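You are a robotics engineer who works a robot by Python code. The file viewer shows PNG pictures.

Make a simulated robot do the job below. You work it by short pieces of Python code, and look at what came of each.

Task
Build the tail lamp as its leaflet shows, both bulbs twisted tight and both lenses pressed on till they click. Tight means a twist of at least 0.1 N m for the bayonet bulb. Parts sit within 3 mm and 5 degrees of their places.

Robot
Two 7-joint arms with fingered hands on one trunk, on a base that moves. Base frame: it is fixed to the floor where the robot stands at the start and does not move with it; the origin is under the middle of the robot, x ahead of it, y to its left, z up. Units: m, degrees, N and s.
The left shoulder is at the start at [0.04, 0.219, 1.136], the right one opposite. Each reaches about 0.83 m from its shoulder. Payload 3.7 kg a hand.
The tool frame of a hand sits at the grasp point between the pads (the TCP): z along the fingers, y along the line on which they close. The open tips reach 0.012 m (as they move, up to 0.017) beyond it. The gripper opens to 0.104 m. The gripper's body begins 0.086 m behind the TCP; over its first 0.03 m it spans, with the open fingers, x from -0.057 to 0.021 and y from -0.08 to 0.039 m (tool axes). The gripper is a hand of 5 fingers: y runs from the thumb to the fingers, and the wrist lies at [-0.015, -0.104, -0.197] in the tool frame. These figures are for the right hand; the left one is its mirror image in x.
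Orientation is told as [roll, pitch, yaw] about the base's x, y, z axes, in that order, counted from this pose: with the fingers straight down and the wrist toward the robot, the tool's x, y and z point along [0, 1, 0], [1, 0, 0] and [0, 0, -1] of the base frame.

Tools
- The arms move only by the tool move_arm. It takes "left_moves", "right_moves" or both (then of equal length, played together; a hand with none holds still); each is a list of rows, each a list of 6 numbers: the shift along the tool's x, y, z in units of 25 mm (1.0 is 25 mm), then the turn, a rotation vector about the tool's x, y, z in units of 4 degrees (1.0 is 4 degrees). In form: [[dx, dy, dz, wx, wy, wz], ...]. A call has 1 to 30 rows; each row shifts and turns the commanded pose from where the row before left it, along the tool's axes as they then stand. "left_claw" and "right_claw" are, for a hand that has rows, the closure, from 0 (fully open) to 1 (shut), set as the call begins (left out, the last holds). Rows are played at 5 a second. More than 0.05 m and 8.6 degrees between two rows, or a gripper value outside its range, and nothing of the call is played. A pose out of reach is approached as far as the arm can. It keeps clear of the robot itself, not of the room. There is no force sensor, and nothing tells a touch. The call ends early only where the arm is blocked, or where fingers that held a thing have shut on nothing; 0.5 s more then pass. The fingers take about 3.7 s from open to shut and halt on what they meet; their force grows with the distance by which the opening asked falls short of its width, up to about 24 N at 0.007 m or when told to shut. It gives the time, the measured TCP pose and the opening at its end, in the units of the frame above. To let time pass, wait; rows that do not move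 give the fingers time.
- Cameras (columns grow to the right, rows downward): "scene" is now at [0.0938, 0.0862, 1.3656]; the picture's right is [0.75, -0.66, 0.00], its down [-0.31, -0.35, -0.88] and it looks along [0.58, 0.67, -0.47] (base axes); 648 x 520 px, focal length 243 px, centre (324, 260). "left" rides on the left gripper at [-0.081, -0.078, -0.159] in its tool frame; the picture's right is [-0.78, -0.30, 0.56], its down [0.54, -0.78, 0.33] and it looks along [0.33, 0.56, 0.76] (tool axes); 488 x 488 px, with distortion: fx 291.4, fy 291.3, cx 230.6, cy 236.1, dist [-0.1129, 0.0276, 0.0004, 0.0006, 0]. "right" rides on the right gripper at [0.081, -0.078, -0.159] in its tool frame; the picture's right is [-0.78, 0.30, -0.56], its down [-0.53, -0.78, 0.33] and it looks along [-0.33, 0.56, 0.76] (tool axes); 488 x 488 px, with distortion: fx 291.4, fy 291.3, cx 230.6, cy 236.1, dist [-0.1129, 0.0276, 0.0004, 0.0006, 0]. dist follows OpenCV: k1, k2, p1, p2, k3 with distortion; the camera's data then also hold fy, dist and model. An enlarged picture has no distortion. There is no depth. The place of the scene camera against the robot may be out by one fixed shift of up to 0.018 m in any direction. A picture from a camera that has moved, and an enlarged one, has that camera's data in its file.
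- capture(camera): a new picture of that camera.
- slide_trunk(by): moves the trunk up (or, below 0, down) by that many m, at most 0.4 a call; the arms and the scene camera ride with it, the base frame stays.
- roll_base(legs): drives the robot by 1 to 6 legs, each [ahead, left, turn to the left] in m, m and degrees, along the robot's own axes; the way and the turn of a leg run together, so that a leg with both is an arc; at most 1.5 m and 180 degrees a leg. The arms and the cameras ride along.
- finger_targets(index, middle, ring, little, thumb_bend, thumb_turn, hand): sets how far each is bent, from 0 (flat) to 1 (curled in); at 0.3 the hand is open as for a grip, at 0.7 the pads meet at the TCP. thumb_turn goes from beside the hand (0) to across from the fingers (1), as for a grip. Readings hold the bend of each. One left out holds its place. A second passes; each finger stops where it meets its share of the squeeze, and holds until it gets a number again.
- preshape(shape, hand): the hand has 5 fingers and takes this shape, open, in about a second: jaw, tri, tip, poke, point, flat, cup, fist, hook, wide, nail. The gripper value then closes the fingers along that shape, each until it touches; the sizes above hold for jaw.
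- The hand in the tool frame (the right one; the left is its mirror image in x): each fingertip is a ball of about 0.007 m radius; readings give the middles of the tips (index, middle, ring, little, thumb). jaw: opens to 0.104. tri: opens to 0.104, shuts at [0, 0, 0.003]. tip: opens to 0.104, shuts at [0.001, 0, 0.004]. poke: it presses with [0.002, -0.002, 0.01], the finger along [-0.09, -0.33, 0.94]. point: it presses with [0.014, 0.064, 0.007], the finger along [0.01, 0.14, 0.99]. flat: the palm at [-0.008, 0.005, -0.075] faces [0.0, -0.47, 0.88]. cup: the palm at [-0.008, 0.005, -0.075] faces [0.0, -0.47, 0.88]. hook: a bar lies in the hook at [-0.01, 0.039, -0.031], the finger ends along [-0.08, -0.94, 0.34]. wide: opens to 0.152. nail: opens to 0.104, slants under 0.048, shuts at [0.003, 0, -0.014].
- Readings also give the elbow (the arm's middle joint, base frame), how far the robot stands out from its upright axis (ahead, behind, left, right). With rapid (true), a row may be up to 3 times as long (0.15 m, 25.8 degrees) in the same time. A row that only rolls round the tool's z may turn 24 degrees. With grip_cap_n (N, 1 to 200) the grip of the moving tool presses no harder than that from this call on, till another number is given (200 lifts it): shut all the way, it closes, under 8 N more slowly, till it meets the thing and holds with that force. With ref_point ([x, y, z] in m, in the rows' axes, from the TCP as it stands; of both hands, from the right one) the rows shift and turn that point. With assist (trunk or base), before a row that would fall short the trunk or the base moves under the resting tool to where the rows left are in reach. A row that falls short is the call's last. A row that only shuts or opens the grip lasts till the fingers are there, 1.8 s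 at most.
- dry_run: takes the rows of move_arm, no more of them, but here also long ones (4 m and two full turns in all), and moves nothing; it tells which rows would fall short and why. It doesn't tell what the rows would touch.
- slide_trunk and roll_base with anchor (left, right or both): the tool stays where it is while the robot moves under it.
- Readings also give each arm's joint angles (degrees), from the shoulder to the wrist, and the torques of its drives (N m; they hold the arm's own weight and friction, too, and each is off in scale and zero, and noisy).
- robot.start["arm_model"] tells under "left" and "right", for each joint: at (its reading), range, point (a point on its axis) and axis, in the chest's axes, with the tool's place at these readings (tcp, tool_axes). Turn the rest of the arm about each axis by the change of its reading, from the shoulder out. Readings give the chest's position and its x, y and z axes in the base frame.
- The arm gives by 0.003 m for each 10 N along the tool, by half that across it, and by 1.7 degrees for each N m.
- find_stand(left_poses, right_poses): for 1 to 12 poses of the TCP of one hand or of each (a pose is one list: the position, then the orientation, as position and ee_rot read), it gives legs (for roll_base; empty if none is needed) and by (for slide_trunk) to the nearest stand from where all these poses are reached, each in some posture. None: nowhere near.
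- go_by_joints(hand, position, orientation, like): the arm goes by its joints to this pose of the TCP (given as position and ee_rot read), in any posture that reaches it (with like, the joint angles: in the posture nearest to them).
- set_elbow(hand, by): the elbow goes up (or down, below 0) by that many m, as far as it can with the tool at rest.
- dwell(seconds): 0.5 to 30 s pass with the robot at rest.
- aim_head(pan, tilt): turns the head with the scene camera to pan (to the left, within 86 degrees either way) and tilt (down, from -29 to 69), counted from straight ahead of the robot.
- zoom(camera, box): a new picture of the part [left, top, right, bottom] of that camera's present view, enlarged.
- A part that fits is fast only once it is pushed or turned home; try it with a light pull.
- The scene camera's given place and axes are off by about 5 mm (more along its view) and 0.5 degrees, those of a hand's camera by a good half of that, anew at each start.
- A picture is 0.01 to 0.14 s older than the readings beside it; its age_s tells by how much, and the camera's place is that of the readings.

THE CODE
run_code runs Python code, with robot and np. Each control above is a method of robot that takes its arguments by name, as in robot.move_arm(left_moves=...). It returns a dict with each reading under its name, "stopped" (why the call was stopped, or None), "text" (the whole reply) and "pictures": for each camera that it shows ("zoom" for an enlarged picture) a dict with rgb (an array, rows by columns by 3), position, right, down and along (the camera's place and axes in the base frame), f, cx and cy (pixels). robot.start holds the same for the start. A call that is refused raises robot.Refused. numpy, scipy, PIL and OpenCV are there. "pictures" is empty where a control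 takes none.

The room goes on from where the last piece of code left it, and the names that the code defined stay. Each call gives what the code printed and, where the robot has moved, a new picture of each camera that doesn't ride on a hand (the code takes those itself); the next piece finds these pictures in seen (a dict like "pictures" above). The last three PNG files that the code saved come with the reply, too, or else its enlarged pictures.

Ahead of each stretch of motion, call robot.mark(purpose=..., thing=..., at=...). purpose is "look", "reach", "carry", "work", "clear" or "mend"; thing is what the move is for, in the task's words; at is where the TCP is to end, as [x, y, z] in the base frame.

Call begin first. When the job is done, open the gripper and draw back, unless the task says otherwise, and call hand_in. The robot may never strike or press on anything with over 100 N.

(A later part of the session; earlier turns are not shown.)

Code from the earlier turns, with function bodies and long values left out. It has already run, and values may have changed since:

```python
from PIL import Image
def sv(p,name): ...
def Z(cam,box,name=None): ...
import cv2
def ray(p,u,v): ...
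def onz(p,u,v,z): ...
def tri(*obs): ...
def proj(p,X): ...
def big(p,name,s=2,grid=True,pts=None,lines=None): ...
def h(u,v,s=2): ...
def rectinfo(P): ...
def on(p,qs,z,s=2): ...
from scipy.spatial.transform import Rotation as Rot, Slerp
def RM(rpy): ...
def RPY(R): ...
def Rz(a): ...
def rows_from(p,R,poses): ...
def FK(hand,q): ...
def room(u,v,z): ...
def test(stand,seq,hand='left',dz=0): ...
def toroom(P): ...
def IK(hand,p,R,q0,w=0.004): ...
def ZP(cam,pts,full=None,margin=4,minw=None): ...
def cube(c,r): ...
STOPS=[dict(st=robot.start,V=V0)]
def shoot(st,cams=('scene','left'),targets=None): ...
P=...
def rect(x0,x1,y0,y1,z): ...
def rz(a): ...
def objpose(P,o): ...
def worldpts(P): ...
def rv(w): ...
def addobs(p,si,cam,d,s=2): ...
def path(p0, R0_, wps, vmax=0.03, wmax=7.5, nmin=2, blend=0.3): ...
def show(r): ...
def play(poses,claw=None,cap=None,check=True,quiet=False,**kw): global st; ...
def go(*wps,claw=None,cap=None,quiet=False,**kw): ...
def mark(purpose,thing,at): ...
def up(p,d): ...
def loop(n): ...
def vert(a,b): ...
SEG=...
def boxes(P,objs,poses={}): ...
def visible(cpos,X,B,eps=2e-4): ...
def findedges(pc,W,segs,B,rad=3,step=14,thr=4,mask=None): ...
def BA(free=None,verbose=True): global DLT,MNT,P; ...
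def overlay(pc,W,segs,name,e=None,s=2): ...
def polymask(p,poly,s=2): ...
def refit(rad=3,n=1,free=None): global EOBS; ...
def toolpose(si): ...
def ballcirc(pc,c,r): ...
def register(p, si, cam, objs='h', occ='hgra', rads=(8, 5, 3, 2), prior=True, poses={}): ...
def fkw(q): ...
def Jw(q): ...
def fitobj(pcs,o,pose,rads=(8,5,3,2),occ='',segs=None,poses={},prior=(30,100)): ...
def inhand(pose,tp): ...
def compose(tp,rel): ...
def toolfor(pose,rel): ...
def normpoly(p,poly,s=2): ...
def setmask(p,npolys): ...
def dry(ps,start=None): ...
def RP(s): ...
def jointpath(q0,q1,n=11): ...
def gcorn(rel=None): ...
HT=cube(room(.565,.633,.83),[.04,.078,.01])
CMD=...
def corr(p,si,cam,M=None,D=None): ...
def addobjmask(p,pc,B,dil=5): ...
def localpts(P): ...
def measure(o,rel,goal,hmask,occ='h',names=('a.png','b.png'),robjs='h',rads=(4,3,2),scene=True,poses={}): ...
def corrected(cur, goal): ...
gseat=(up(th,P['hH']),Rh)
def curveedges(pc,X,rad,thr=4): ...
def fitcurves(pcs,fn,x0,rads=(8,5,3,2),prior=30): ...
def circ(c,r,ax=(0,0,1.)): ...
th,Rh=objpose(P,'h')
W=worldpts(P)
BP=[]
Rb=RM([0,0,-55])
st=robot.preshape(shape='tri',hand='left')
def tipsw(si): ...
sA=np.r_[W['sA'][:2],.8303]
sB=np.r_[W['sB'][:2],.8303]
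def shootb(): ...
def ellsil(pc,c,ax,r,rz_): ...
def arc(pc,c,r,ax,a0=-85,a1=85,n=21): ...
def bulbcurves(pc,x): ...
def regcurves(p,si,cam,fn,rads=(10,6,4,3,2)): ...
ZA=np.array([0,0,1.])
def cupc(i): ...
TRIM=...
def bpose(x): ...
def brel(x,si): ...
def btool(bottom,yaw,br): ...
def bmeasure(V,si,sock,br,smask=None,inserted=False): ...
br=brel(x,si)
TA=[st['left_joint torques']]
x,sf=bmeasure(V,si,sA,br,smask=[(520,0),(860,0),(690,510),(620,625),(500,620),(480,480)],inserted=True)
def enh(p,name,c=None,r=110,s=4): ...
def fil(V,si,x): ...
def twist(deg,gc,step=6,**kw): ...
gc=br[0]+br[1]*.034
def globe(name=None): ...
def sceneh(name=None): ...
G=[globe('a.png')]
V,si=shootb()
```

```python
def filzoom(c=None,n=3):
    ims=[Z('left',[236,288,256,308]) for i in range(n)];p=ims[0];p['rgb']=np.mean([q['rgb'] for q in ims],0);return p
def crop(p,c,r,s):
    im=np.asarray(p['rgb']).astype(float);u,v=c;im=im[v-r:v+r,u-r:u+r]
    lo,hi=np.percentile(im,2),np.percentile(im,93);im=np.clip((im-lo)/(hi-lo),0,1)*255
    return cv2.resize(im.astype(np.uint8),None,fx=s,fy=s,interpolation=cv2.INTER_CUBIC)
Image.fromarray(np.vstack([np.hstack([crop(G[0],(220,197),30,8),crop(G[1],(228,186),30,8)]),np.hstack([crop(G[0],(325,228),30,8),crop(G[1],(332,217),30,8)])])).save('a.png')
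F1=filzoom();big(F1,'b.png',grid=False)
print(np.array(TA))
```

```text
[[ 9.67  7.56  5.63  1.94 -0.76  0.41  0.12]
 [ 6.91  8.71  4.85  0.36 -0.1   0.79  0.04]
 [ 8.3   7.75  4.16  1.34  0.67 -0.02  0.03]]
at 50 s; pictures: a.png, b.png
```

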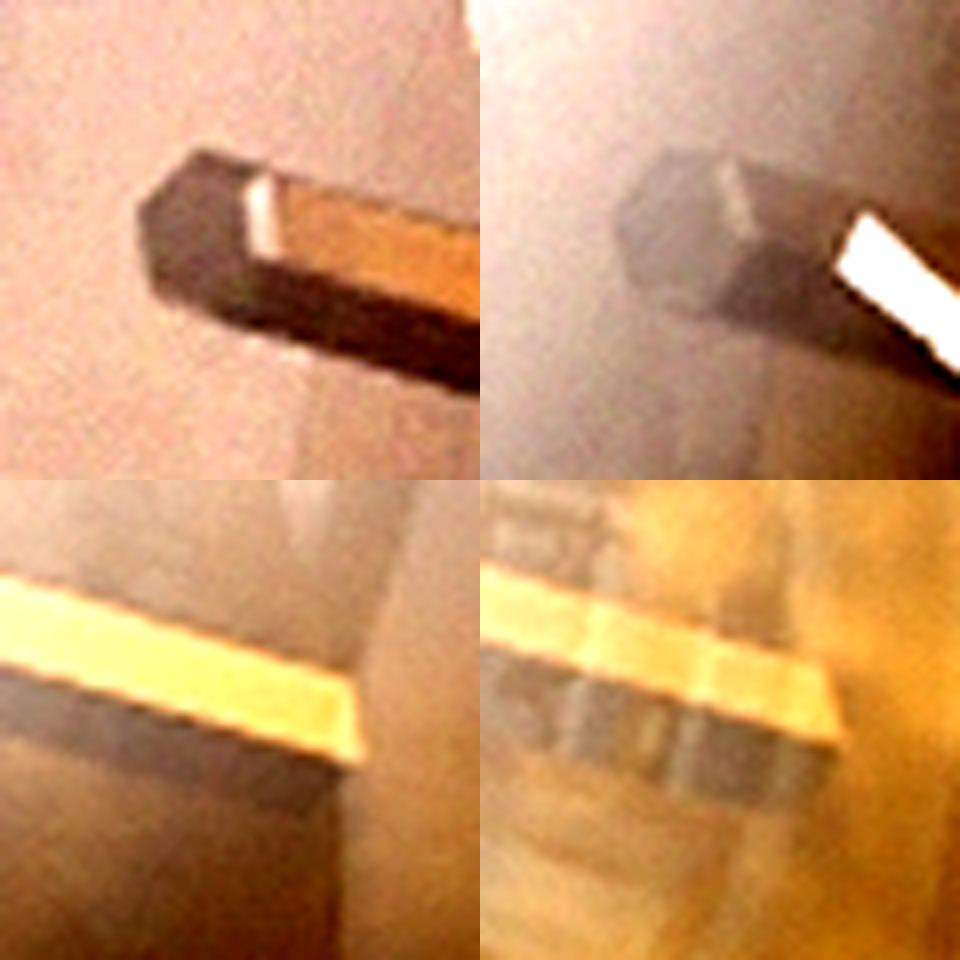

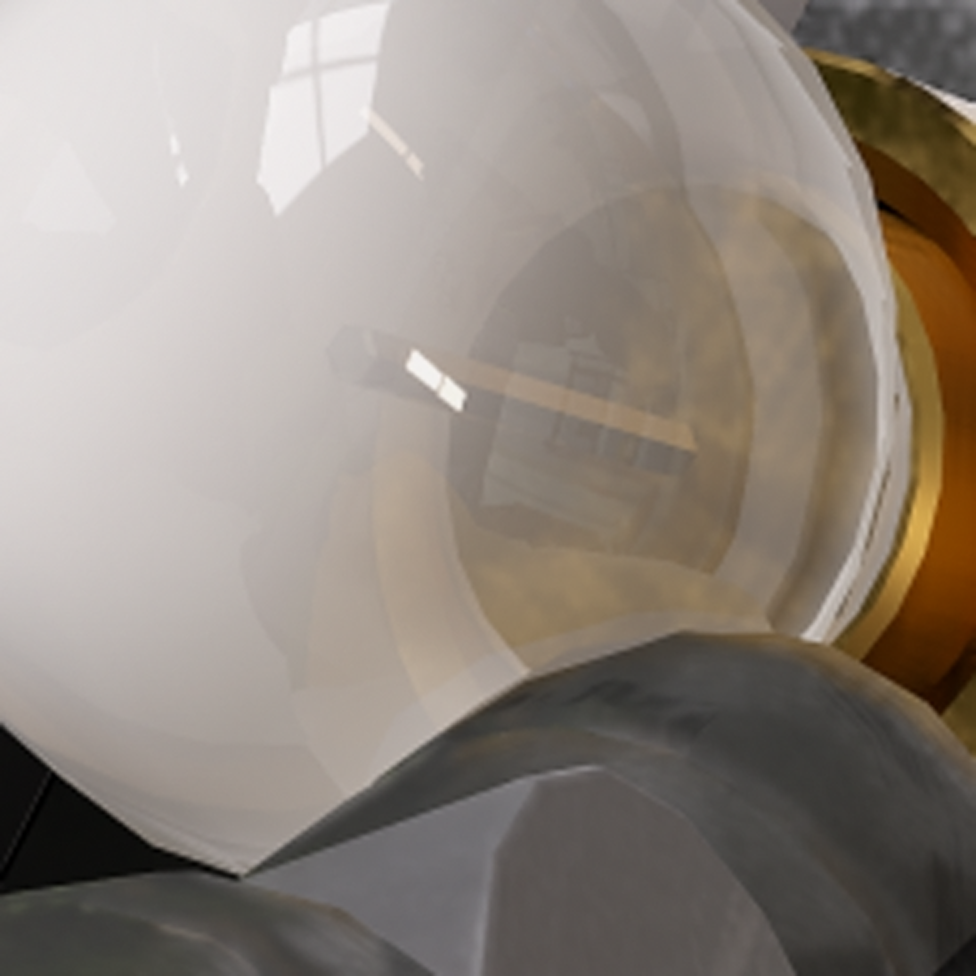

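```python
twist(-20,gc,step=5);TA.append(st['left_joint torques'])
G.append(globe('b.png'));F2=filzoom();big(F2,'a.png',grid=False)
V,si=shootb();sceneh('c.png')
```

```text
t 51.8 stopped None | pos [0.7153, 0.4931, 0.853] rot [0.0, 1.5, -69.6] gap 0.017
  read-cmd mm [-1.3 -0.8  2.6] deg [-0.39  0.02  0.4 ] chest z 1.1335
  q [44.7, 58.8, -31.4, 68.6, 93.4, -78.4, -59.2] tau [10.14, 8.05, 5.09, 1.49, 0.55, 0.46, -0.18]
  bend [0.65, 0.65, 1.0, 1.0, 0.63, 0.99] tips [[-0.0083, 0.0144, 0.0035], [0.0091, 0.0142, 0.0046], [0.0255, -0.004, -0.0655], [0.0372, -0.0055, -0.0713], [-0.0052, -0.0171, 0.003]]
at 52 s; pictures: scene, b.png, a.png, c.png
```

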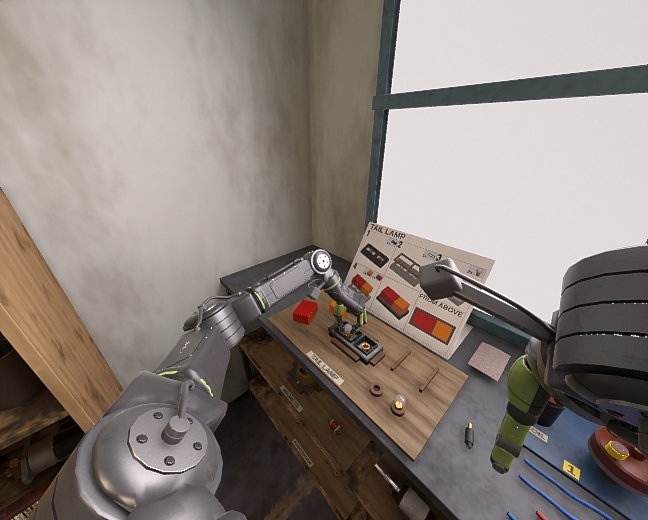

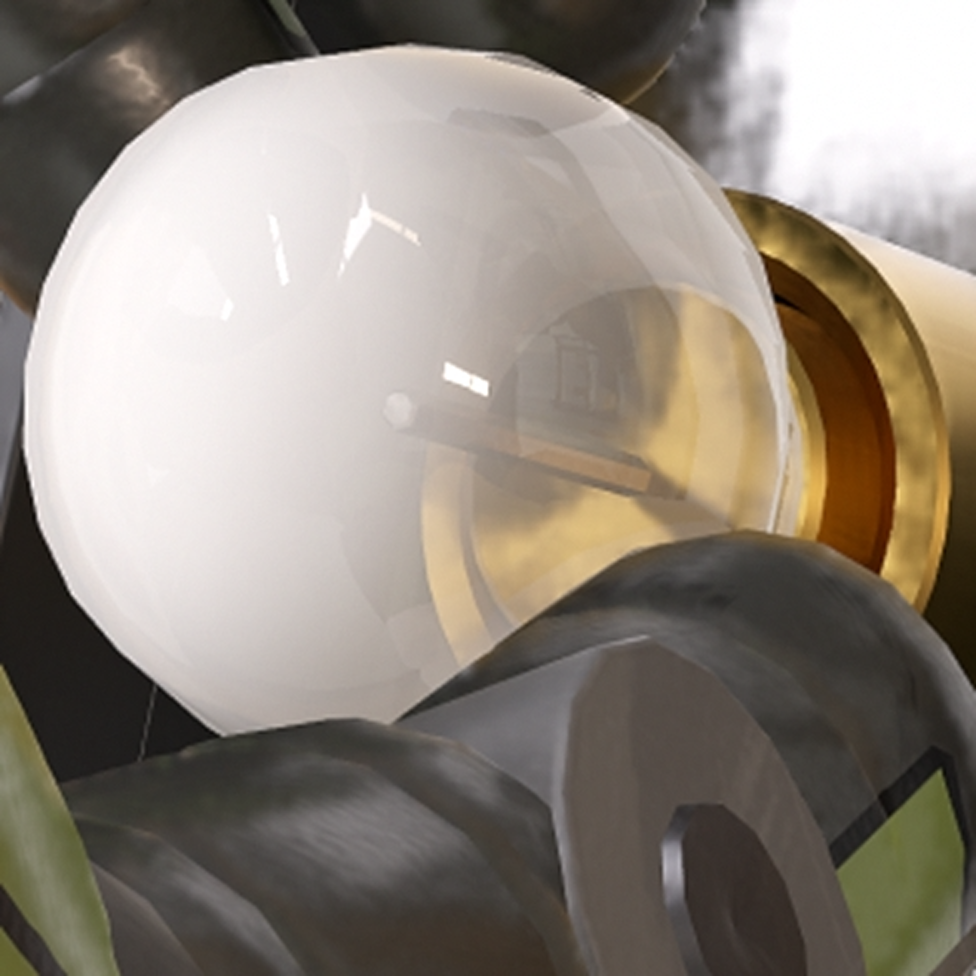

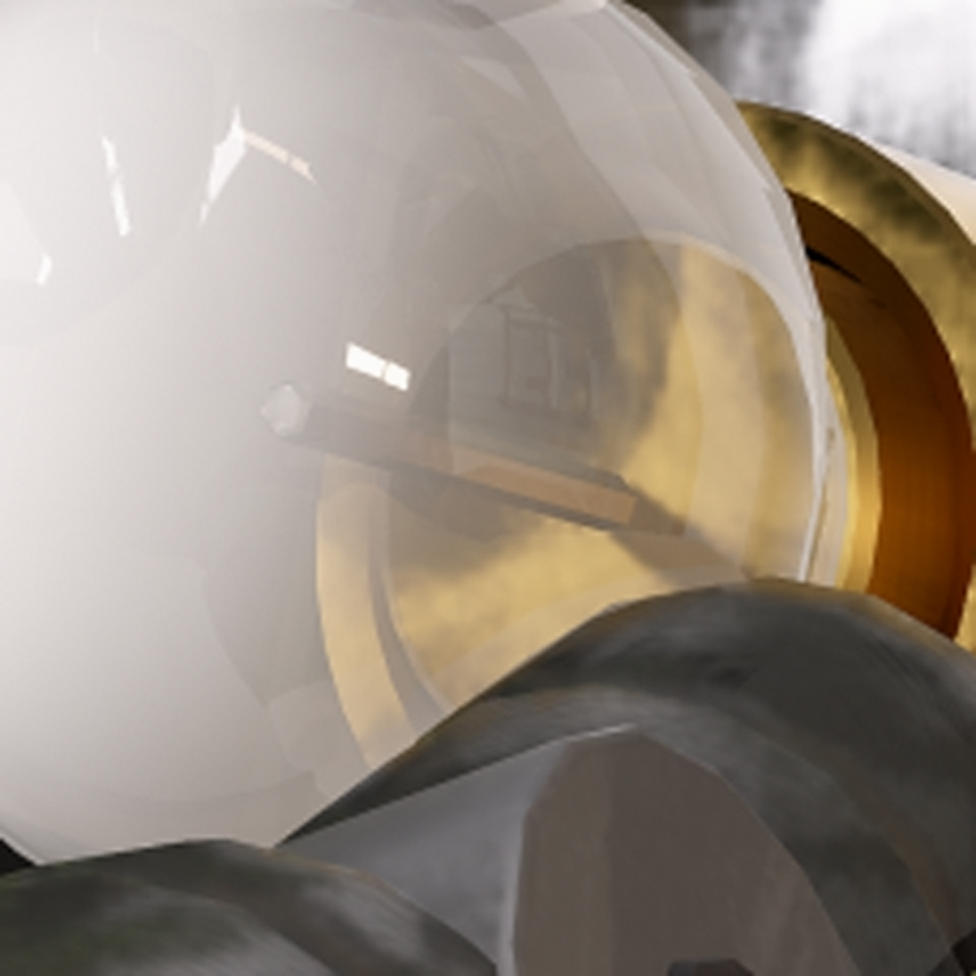

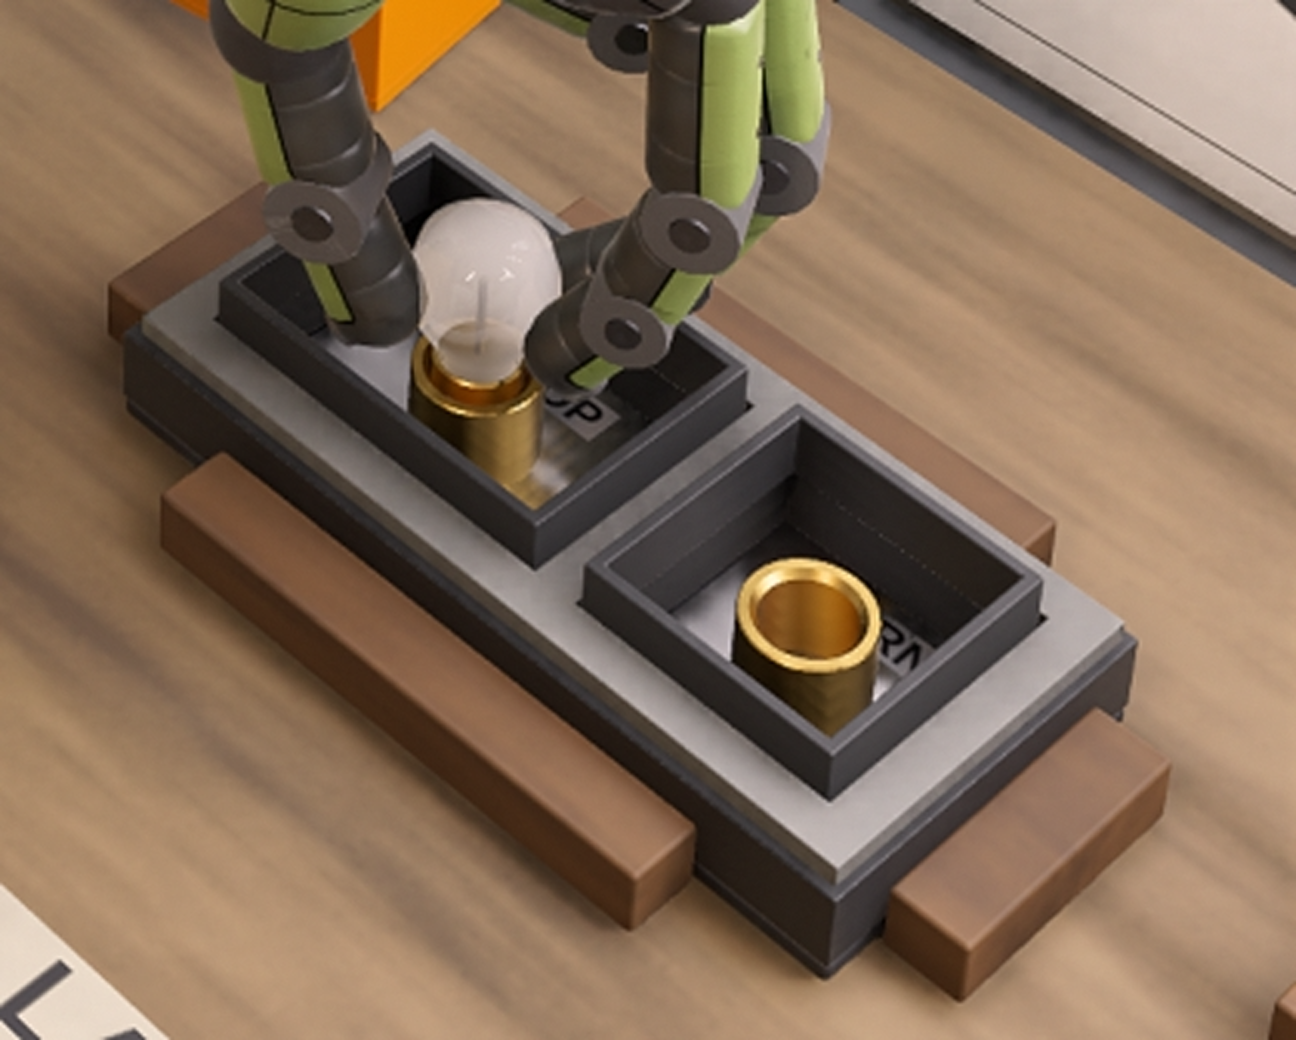

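```python
mark('work','first bulb',up(CMD[0],.005))
go((up(CMD[0],.005),CMD[1]),vmax=0.003)
globe('b.png');sceneh('c.png')
```

```text
t 52.7 stopped None | pos [0.7166, 0.4926, 0.8551] rot [0.1, 1.6, -69.7] gap 0.0159
  read-cmd mm [ 0.  -1.3 -0.3] deg [-0.26 -0.04  0.3 ] chest z 1.1335
  q [45.1, 58.9, -31.4, 68.7, 93.3, -78.8, -58.9] tau [12.36, 9.32, 6.63, 1.94, 0.74, 0.57, -0.2]
  bend [0.65, 0.64, 1.0, 1.0, 0.63, 1.0] tips [[-0.0081, 0.0139, 0.0043], [0.0094, 0.0146, 0.0052], [0.0255, -0.004, -0.0655], [0.0372, -0.0055, -0.0713], [-0.0035, -0.0159, 0.0026]]
at 53 s; pictures: scene, b.png, c.png
```

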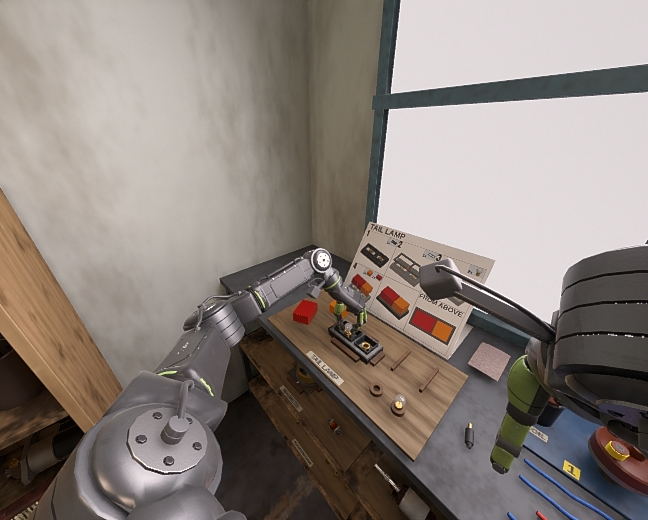

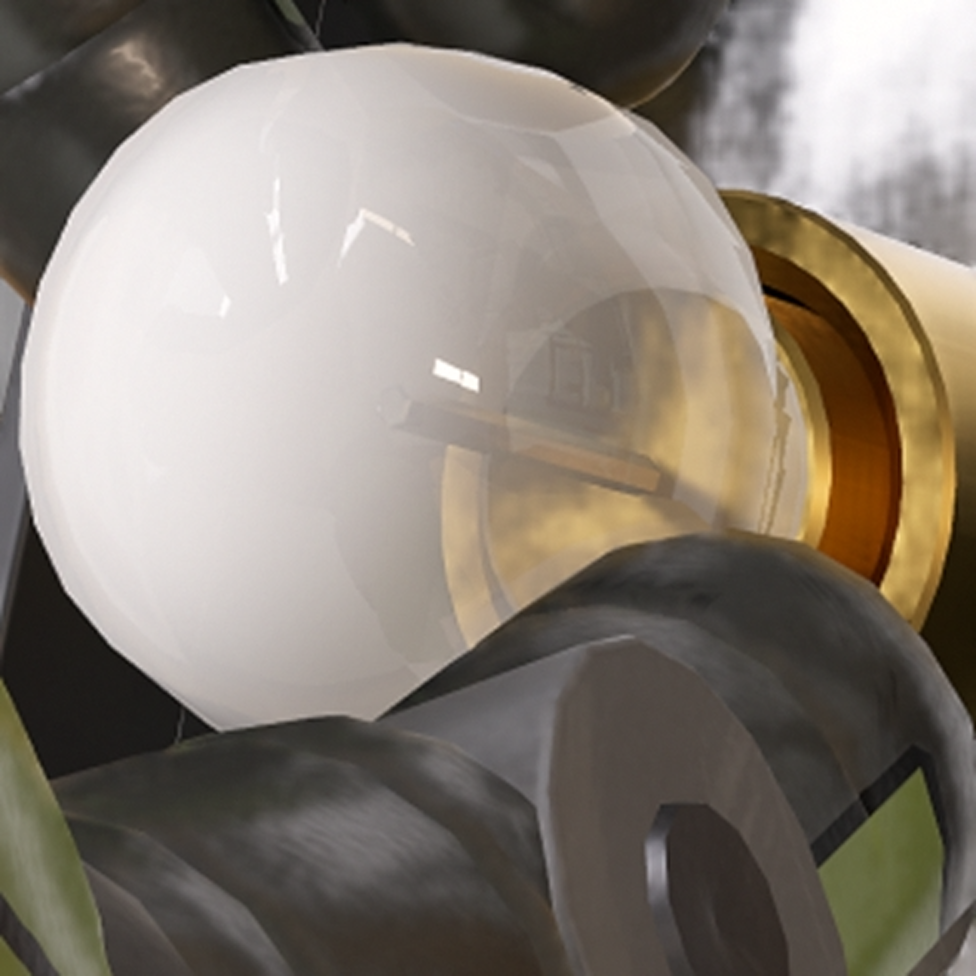

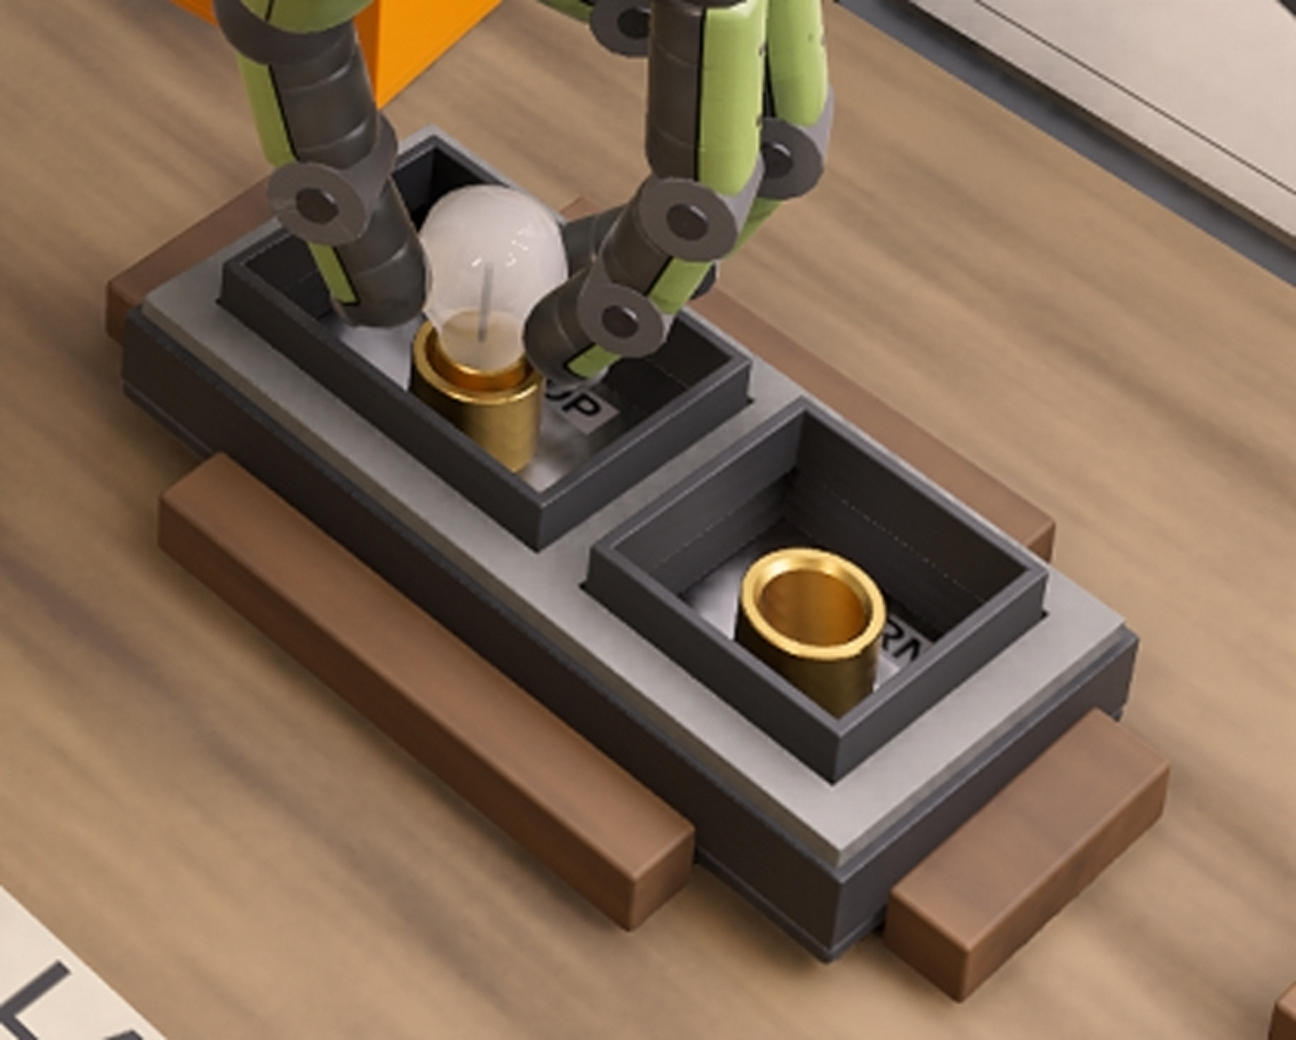

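```python
go((up(CMD[0],-.0035),CMD[1]),vmax=0.003,quiet=True)
mark('clear','first bulb',up(CMD[0],.035))
play([(CMD[0],CMD[1])],claw=0.69)
mark('reach','second bulb',BP[1])
tb=BP[1]+Rb@[.0003,-.0012,-.0033]
go((up(CMD[0],.04),RM([0,0,-68])),(up(tb,.047),Rb),(up(tb,.016),Rb),claw=0.62,vmax=0.025,blend=.45)
V=shoot(st,targets=[cube(BP[1],.035),HT]);si=len(STOPS)-1
pc=corr(V['left'][1],si,'left');T=tipsw(si)
big(pc,'a.png',lines=cupc(1)(pc)+[ellsil(pc,BP[1],ZA,.0122,.0148)])
big(V['scene'][1],'b.png');big(V['scene'][2],'c.png')
```

```text
t 54.6 stopped None | pos [0.7178, 0.493, 0.853] rot [-0.1, 1.7, -69.9] gap 0.0349
  read-cmd mm [ 1.2 -0.9  1.1] deg [-0.24  0.18  0.1 ] chest z 1.1335
  q [45.5, 58.5, -31.7, 68.0, 93.0, -79.2, -59.5] tau [10.19, 8.27, 4.96, 2.07, 0.46, 0.26, 0.12]
  bend [0.58, 0.56, 0.97, 0.97, 0.57, 1.0] tips [[-0.009, 0.0228, 0.0041], [0.0085, 0.026, 0.0034], [0.0252, -0.0066, -0.0585], [0.0375, -0.0071, -0.0635], [-0.001, -0.0237, 0.0024]]
t 58.0 stopped None | pos [0.5864, 0.2963, 0.8645] rot [-0.1, -0.1, -54.9] gap 0.0397
  read-cmd mm [-1.  -0.4  1.5] deg [-0.14  0.02  0.1 ] chest z 1.135
  q [35.5, 58.4, -38.5, 120.0, 63.8, -66.7, 7.3] tau [8.52, 5.96, 5.71, 1.37, -0.18, 0.89, 0.08]
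  bend [0.55, 0.55, 0.95, 0.96, 0.55, 1.0] tips [[-0.0086, 0.0261, 0.0043], [0.0077, 0.0268, 0.0039], [0.0248, -0.0071, -0.0548], [0.0359, -0.0068, -0.0624], [0.0002, -0.0272, 0.0029]]
at 58 s; pictures: scene, a.png, b.png, c.png
```

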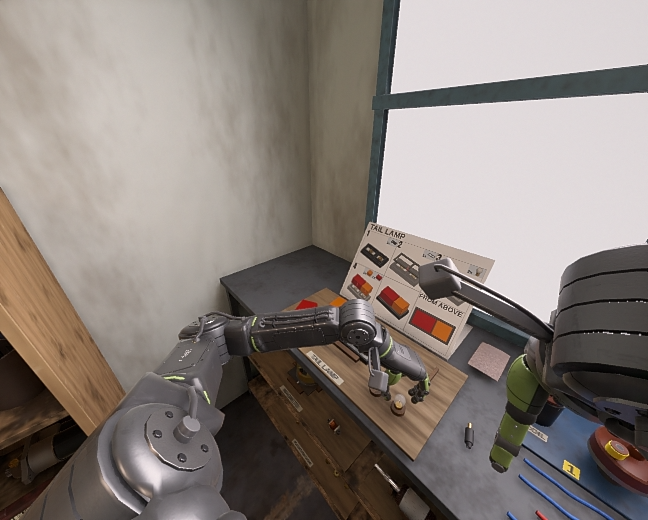

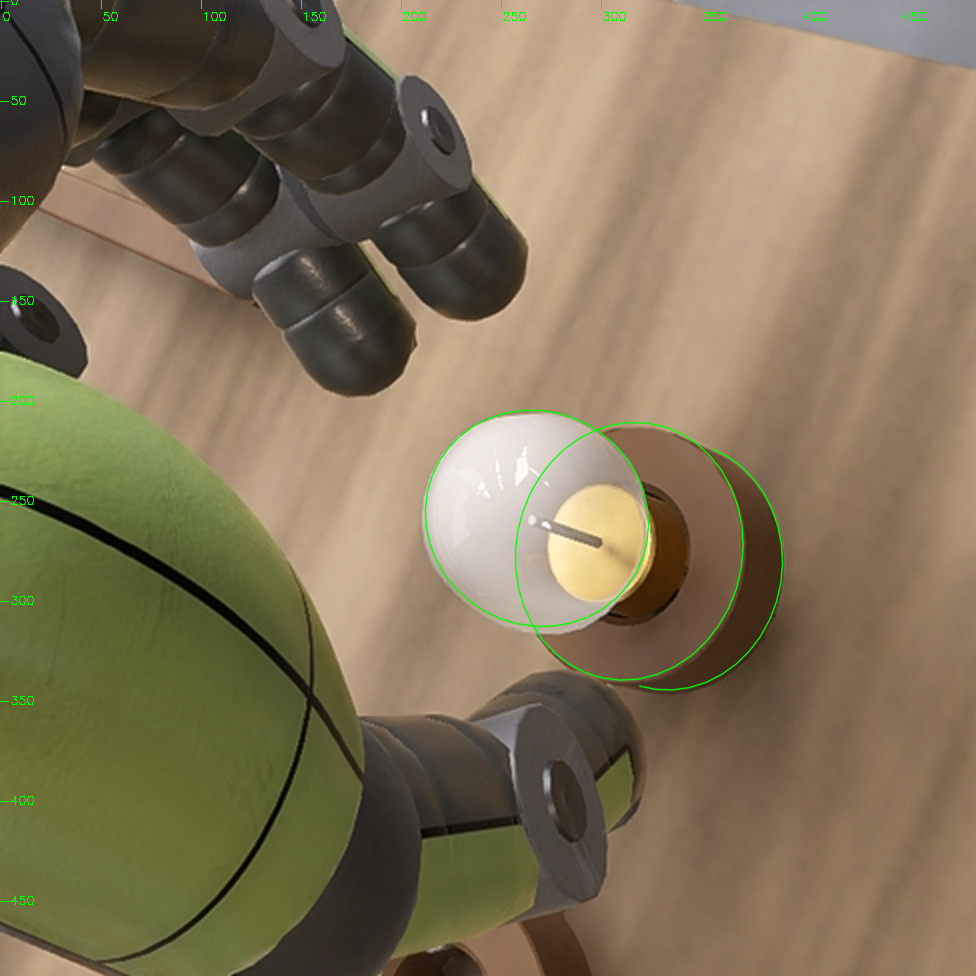

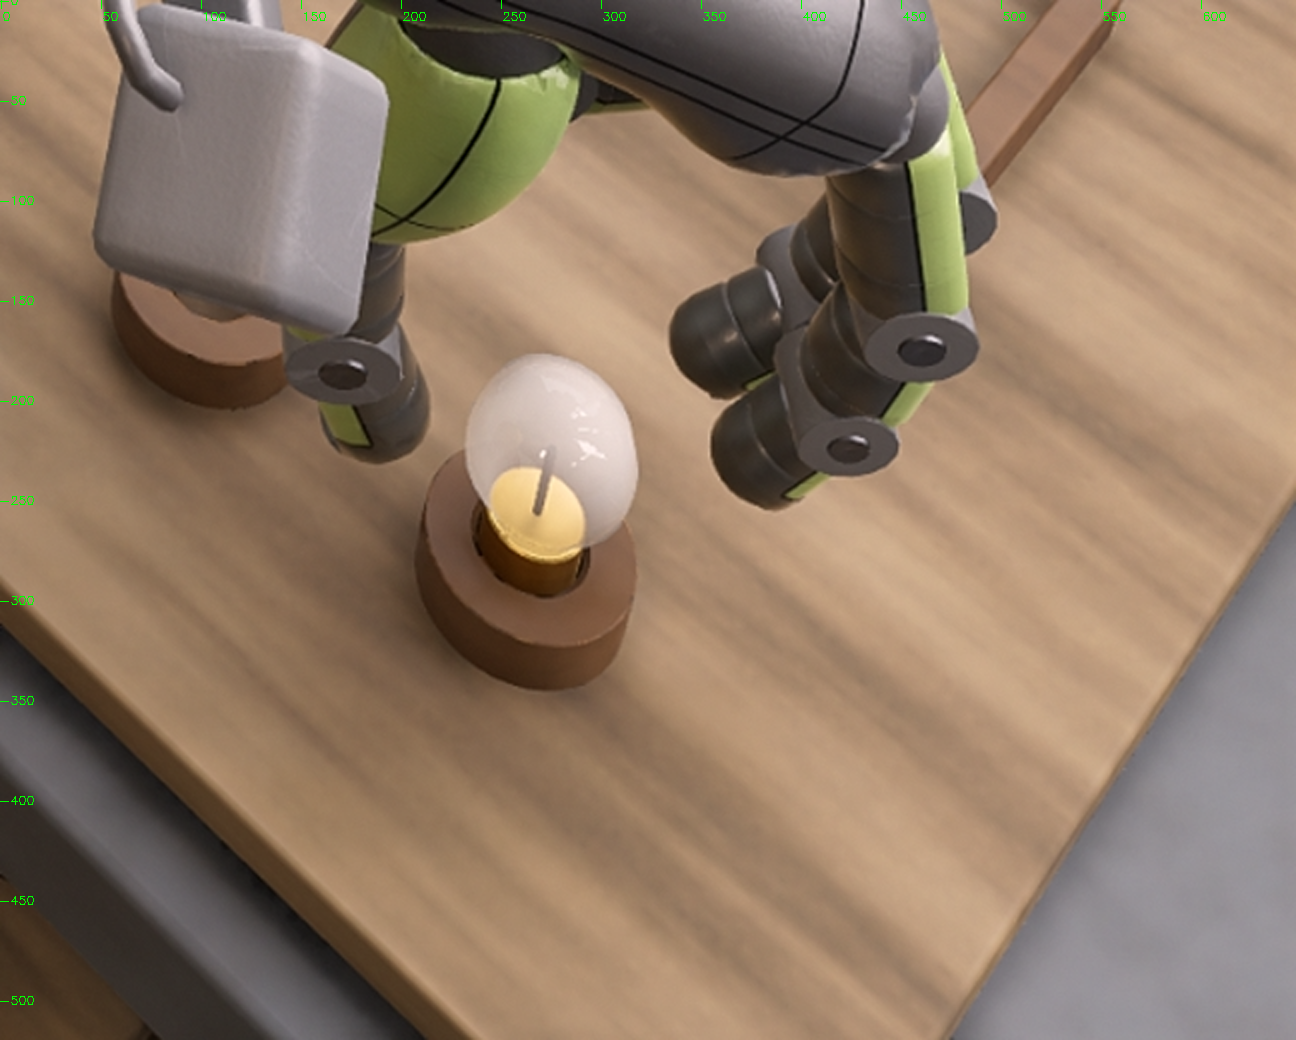

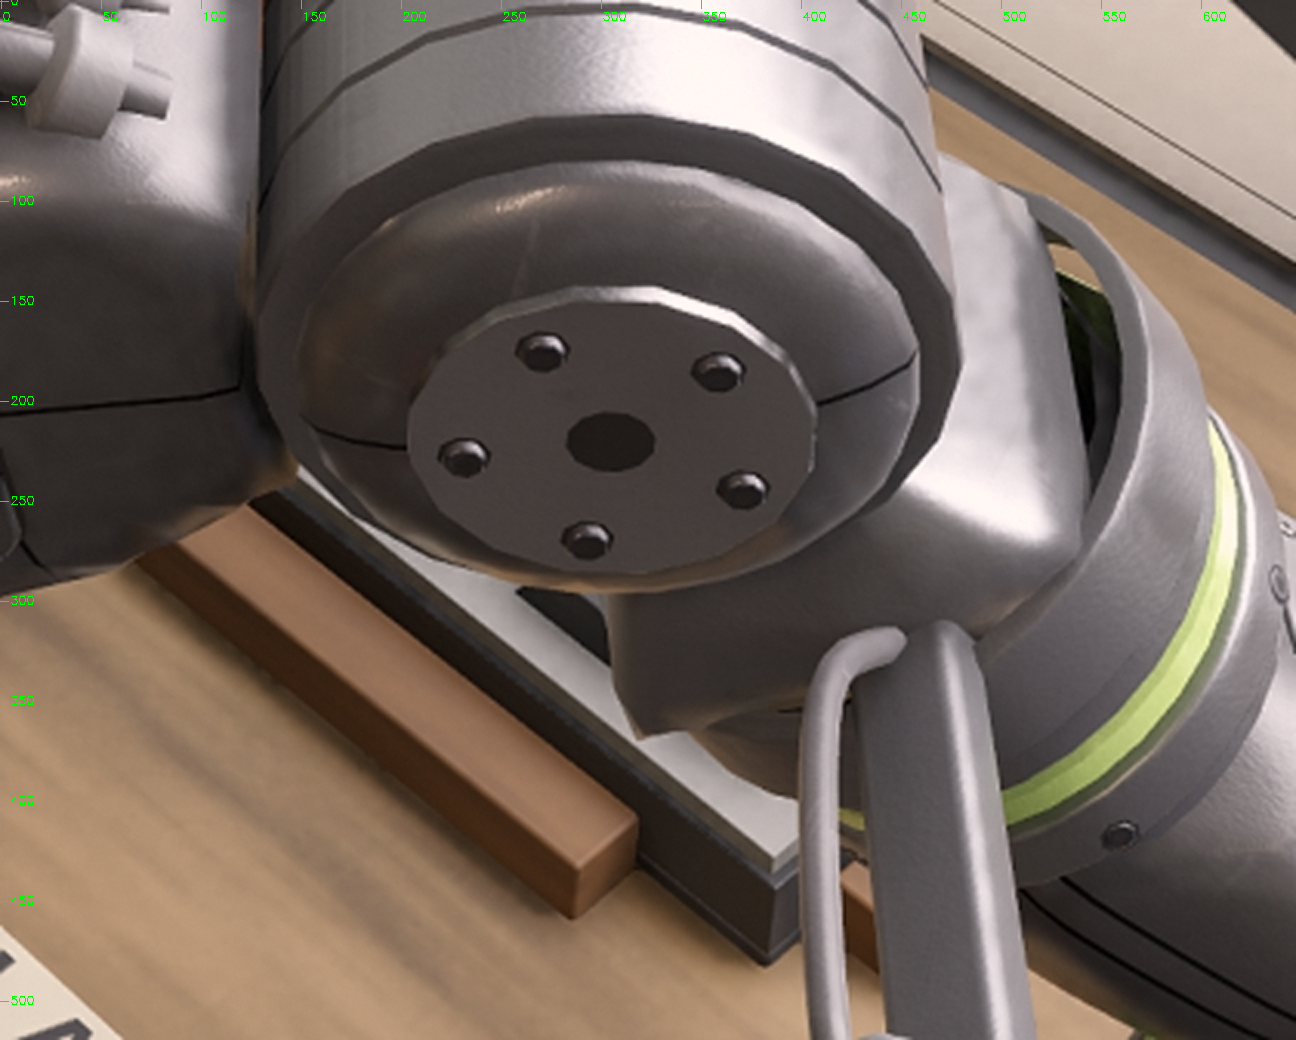

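```python
tb=tb+Rb@[.0004,.0004,0]
go((tb,Rb),vmax=0.008,quiet=True)
play([(tb,Rb)],claw=1.0,cap=12)
assert 0.012<st['left_finger_gap']<0.022
mark('carry','second bulb',up(sB,.022))
go((up(tb,.045),Rb),vmax=0.012)
V,si=shootb()
pL=setmask(V['left'][1],TRIM);pS=V['scene'][1]
regcurves(pL,si,'left',cupc(1));regcurves(pS,si,'scene',cupc(1))
pcs=[corr(pL,si,'left'),corr(pS,si,'scene')];tp,tR=toolpose(si)
x,m=fitcurves(pcs,bulbcurves,np.r_[(tp+tR@[0,0,.0385])*1e3,0,0],rads=(14,8,5,3,2),prior=5);print(x,m)
for pc,n in zip(pcs,'ab'): big(pc,n+'.png',lines=bulbcurves(pc,x)+cupc(1)(pc))
br=brel(x,si);print(br)
```

```text
t 60.5 stopped None | pos [0.5884, 0.2971, 0.8475] rot [-0.1, -0.1, -54.9] gap 0.0165
  read-cmd mm [0.4 0.5 0.5] deg [-0.14  0.02  0.1 ] chest z 1.135
  q [33.7, 58.1, -39.2, 118.9, 62.2, -64.5, 6.4] tau [8.74, 6.28, 5.42, 1.29, 0.08, 0.74, 0.03]
  bend [0.65, 0.65, 0.98, 0.99, 0.62, 1.0] tips [[-0.0075, 0.0144, 0.0041], [0.0088, 0.013, 0.0044], [0.0248, -0.0074, -0.058], [0.0365, -0.0081, -0.065], [-0.0001, -0.0181, 0.003]]
t 62.2 stopped None | pos [0.5883, 0.2966, 0.8922] rot [-0.1, -0.1, -54.9] gap 0.0152
  read-cmd mm [ 0.3 -0.   0.2] deg [-0.14  0.02  0.1 ] chest z 1.135
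  q [39.2, 58.6, -37.1, 120.9, 66.9, -70.6, 8.1] tau [8.97, 5.55, 5.15, 0.99, 0.03, 0.7, 0.02]
  bend [0.65, 0.65, 1.0, 1.0, 0.62, 1.0] tips [[-0.0095, 0.0149, 0.0039], [0.0088, 0.013, 0.0044], [0.025, -0.0039, -0.0659], [0.0371, -0.0055, -0.0709], [-0.0001, -0.0181, 0.003]]
regc (24, 'left') [-0.2 -0.5  0.6 -0.2 -0.2 -0. ] 0.36
regc (24, 'scene') [ 0.1  0.3  0.5 -0.4 -0.6  0.2] 0.53
[587.8986 296.4367 856.0592  -2.4312   0.5573] 0.7614965470567181
(array([ 0.0001, -0.0005,  0.0368]), array([-0.0308, -0.0303, -0.9991]))
at 62 s; pictures: scene, a.png, b.png
```

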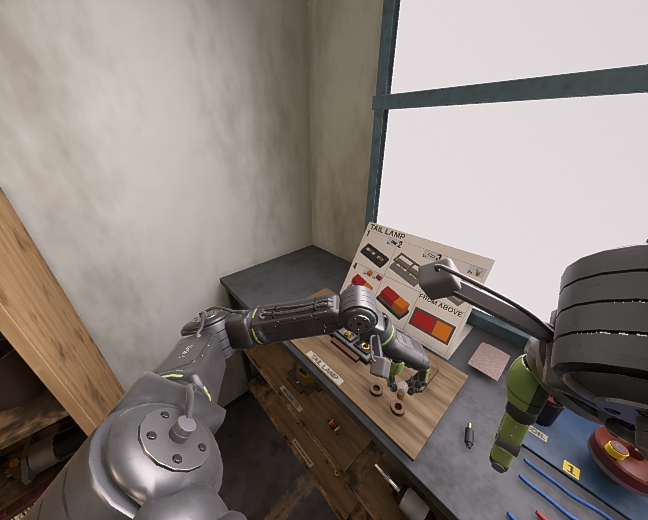

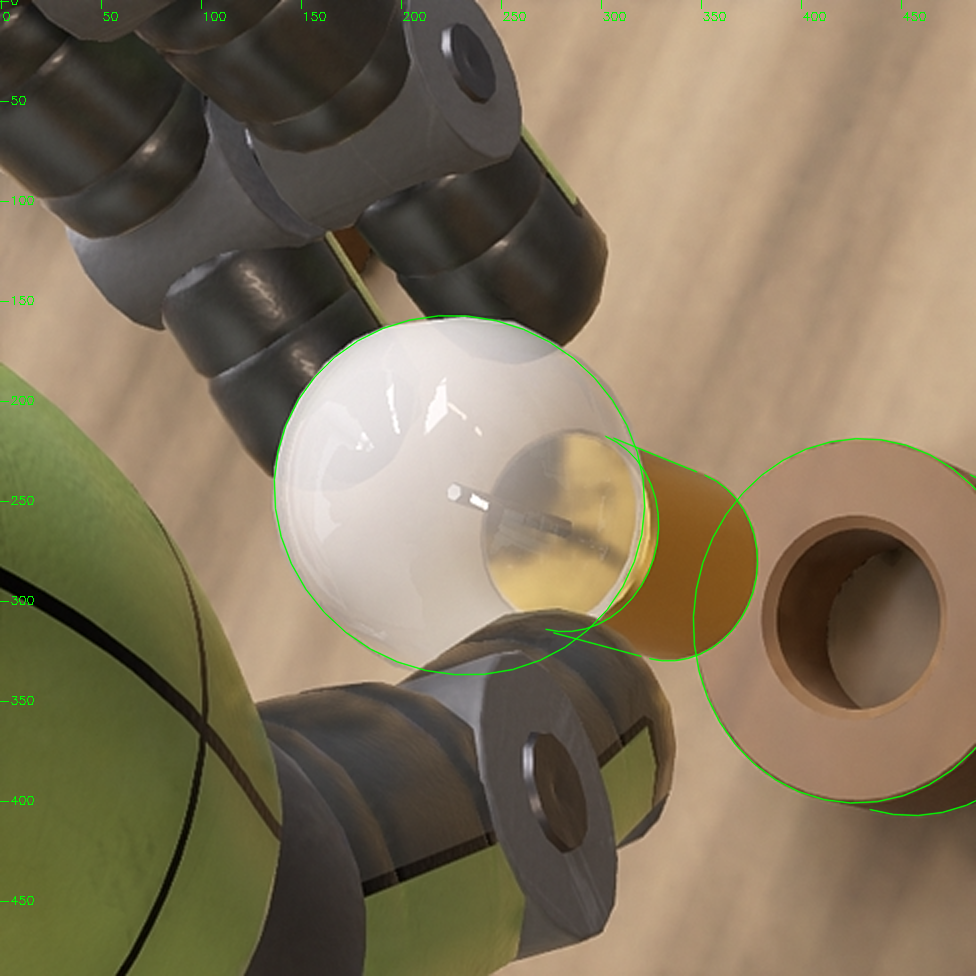

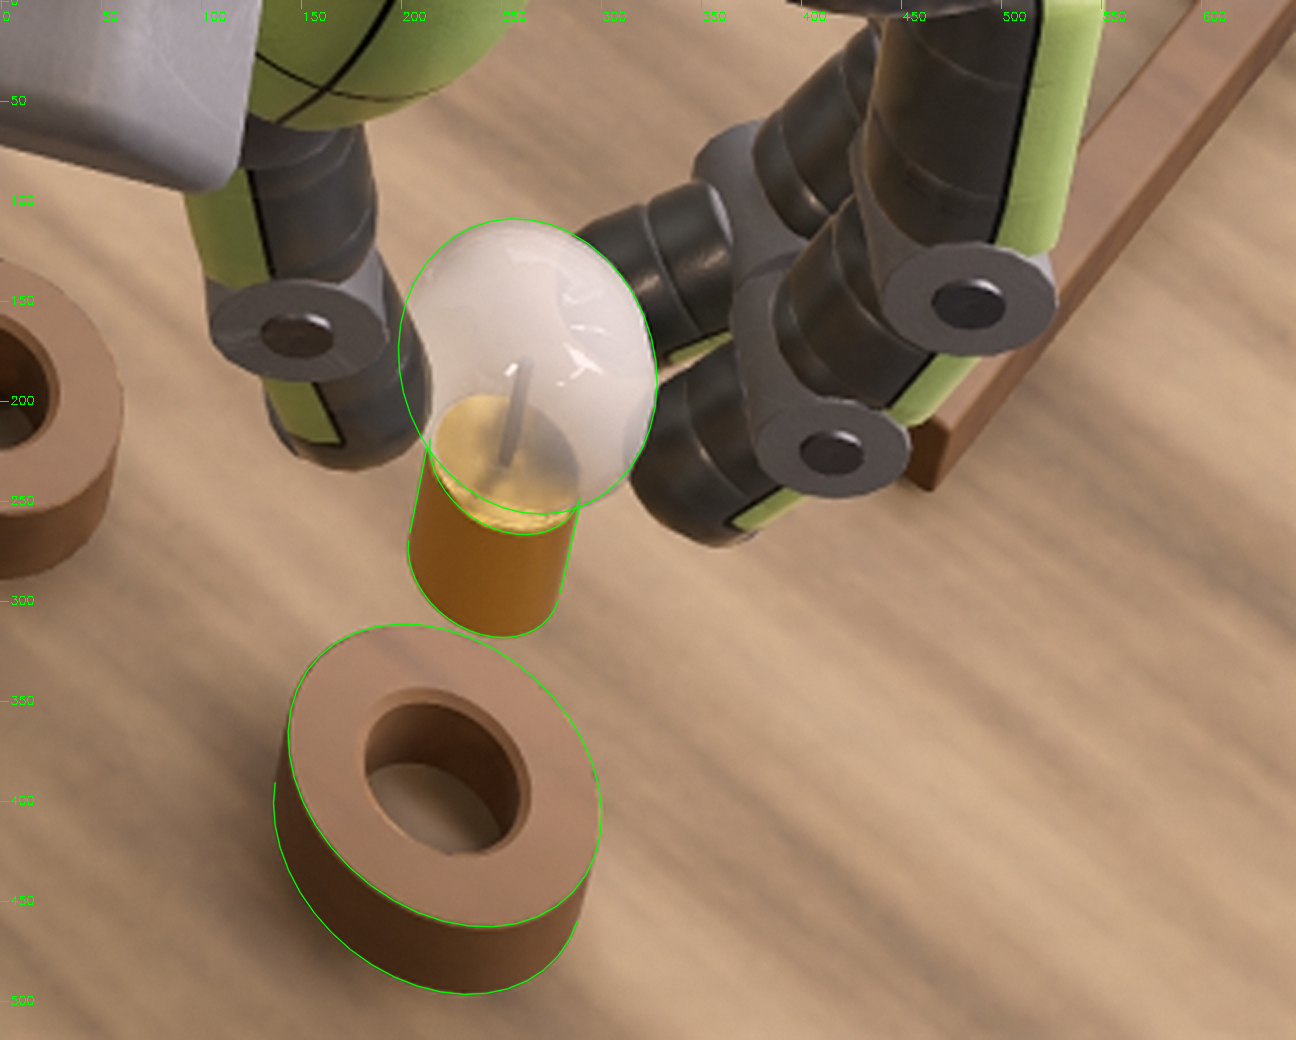

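```python
sB1=sB+Rh@[-.001,.0004,0]
print(dry([btool(up(sB1,.028),35,br)]+[btool(up(sB1,-.017),y,br) for y in range(35,-100,-15)]))
mark('carry','second bulb',btool(up(sB1,-.015),35,br)[0])
go(btool(up(sB1,.03),33,br),btool(up(sB1,.004),35,br),vmax=0.015,wmax=8,blend=.4)
V,si=shootb()
def updateh(V,si,k=2,hmask=None,sm=None):
    # the housing can shift in its fixture: move the model to where the hand camera sees it
    global th,Rh,gseat,W,sA,sB
    pH=setmask(V['left'][k],hmask)
    hp,Wh,E=fitobj([corr(pH,si,'left')],'h',objpose(P,'h'),rads=(6,4,3,2),segs=SEG['c'],prior=(2,15))
    overlay(corr(pH,si,'left'),Wh,SEG['c'],'c.png',E[0][1:])
    c=hp[0]+hp[1]@[0,0,.025];P['hx'],P['hy']=c[:2];P['ha']=Rot.from_matrix(hp[1]).as_euler('xyz',degrees=True)[2]
    th,Rh=objpose(P,'h');gseat=(up(th,P['hH']),Rh);W=worldpts(P);sA=np.r_[W['sA'][:2],.8303];sB=np.r_[W['sB'][:2],.8303]
P['ha']-=0.6;P['hx']-=.0005
updateh(V,si,2,TRIM)
x,sf=bmeasure(V,si,sB,br,smask=[(520,0),(870,0),(670,530),(590,645),(480,640),(465,500)])
```

```text
every row is in reach
t 66.0 stopped None | pos [0.6992, 0.4302, 0.8704] rot [-1.6, 1.9, 34.7] gap 0.0149
  read-cmd mm [ 0.1  0.4 -0.6] deg [ 0.04  0.23 -0.28] chest z 1.1351
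  q [42.0, 50.1, -36.1, 104.6, 28.5, -101.5, 77.0] tau [10.13, 5.96, 5.14, 1.67, -0.71, 0.37, 0.08]
  bend [0.65, 0.66, 1.0, 1.0, 0.62, 1.0] tips [[-0.0086, 0.0125, 0.004], [0.0078, 0.013, 0.0041], [0.025, -0.0039, -0.0659], [0.0371, -0.0055, -0.0709], [-0.0001, -0.0181, 0.003]]
fit h [0.7091 0.4669 0.8093] [  0.04  -1.05 -15.62] n 115 med 0.44
reg (25, 'left') [ 0.1 -0.   0.5  0.1  2.1 -5.5] n 116 med 0.5
reg (25, 'scene') [-0.5  2.6 -2.   3.8 -0.4 -7.3] n 188 med 0.55
bulb-sock mm [ 0.55 -0.18  3.93] tilt [-0.23 -0.24] m 0.41 | sockfit [ 0.3   0.29 -0.74] 0.55 | tool-cmd [ 0.19  0.36 -0.09] rel (array([-0.0001, -0.0006,  0.0367]), array([-0.0279, -0.0404, -0.9988]))
at 66 s; pictures: scene, c.png, a.png, b.png
```

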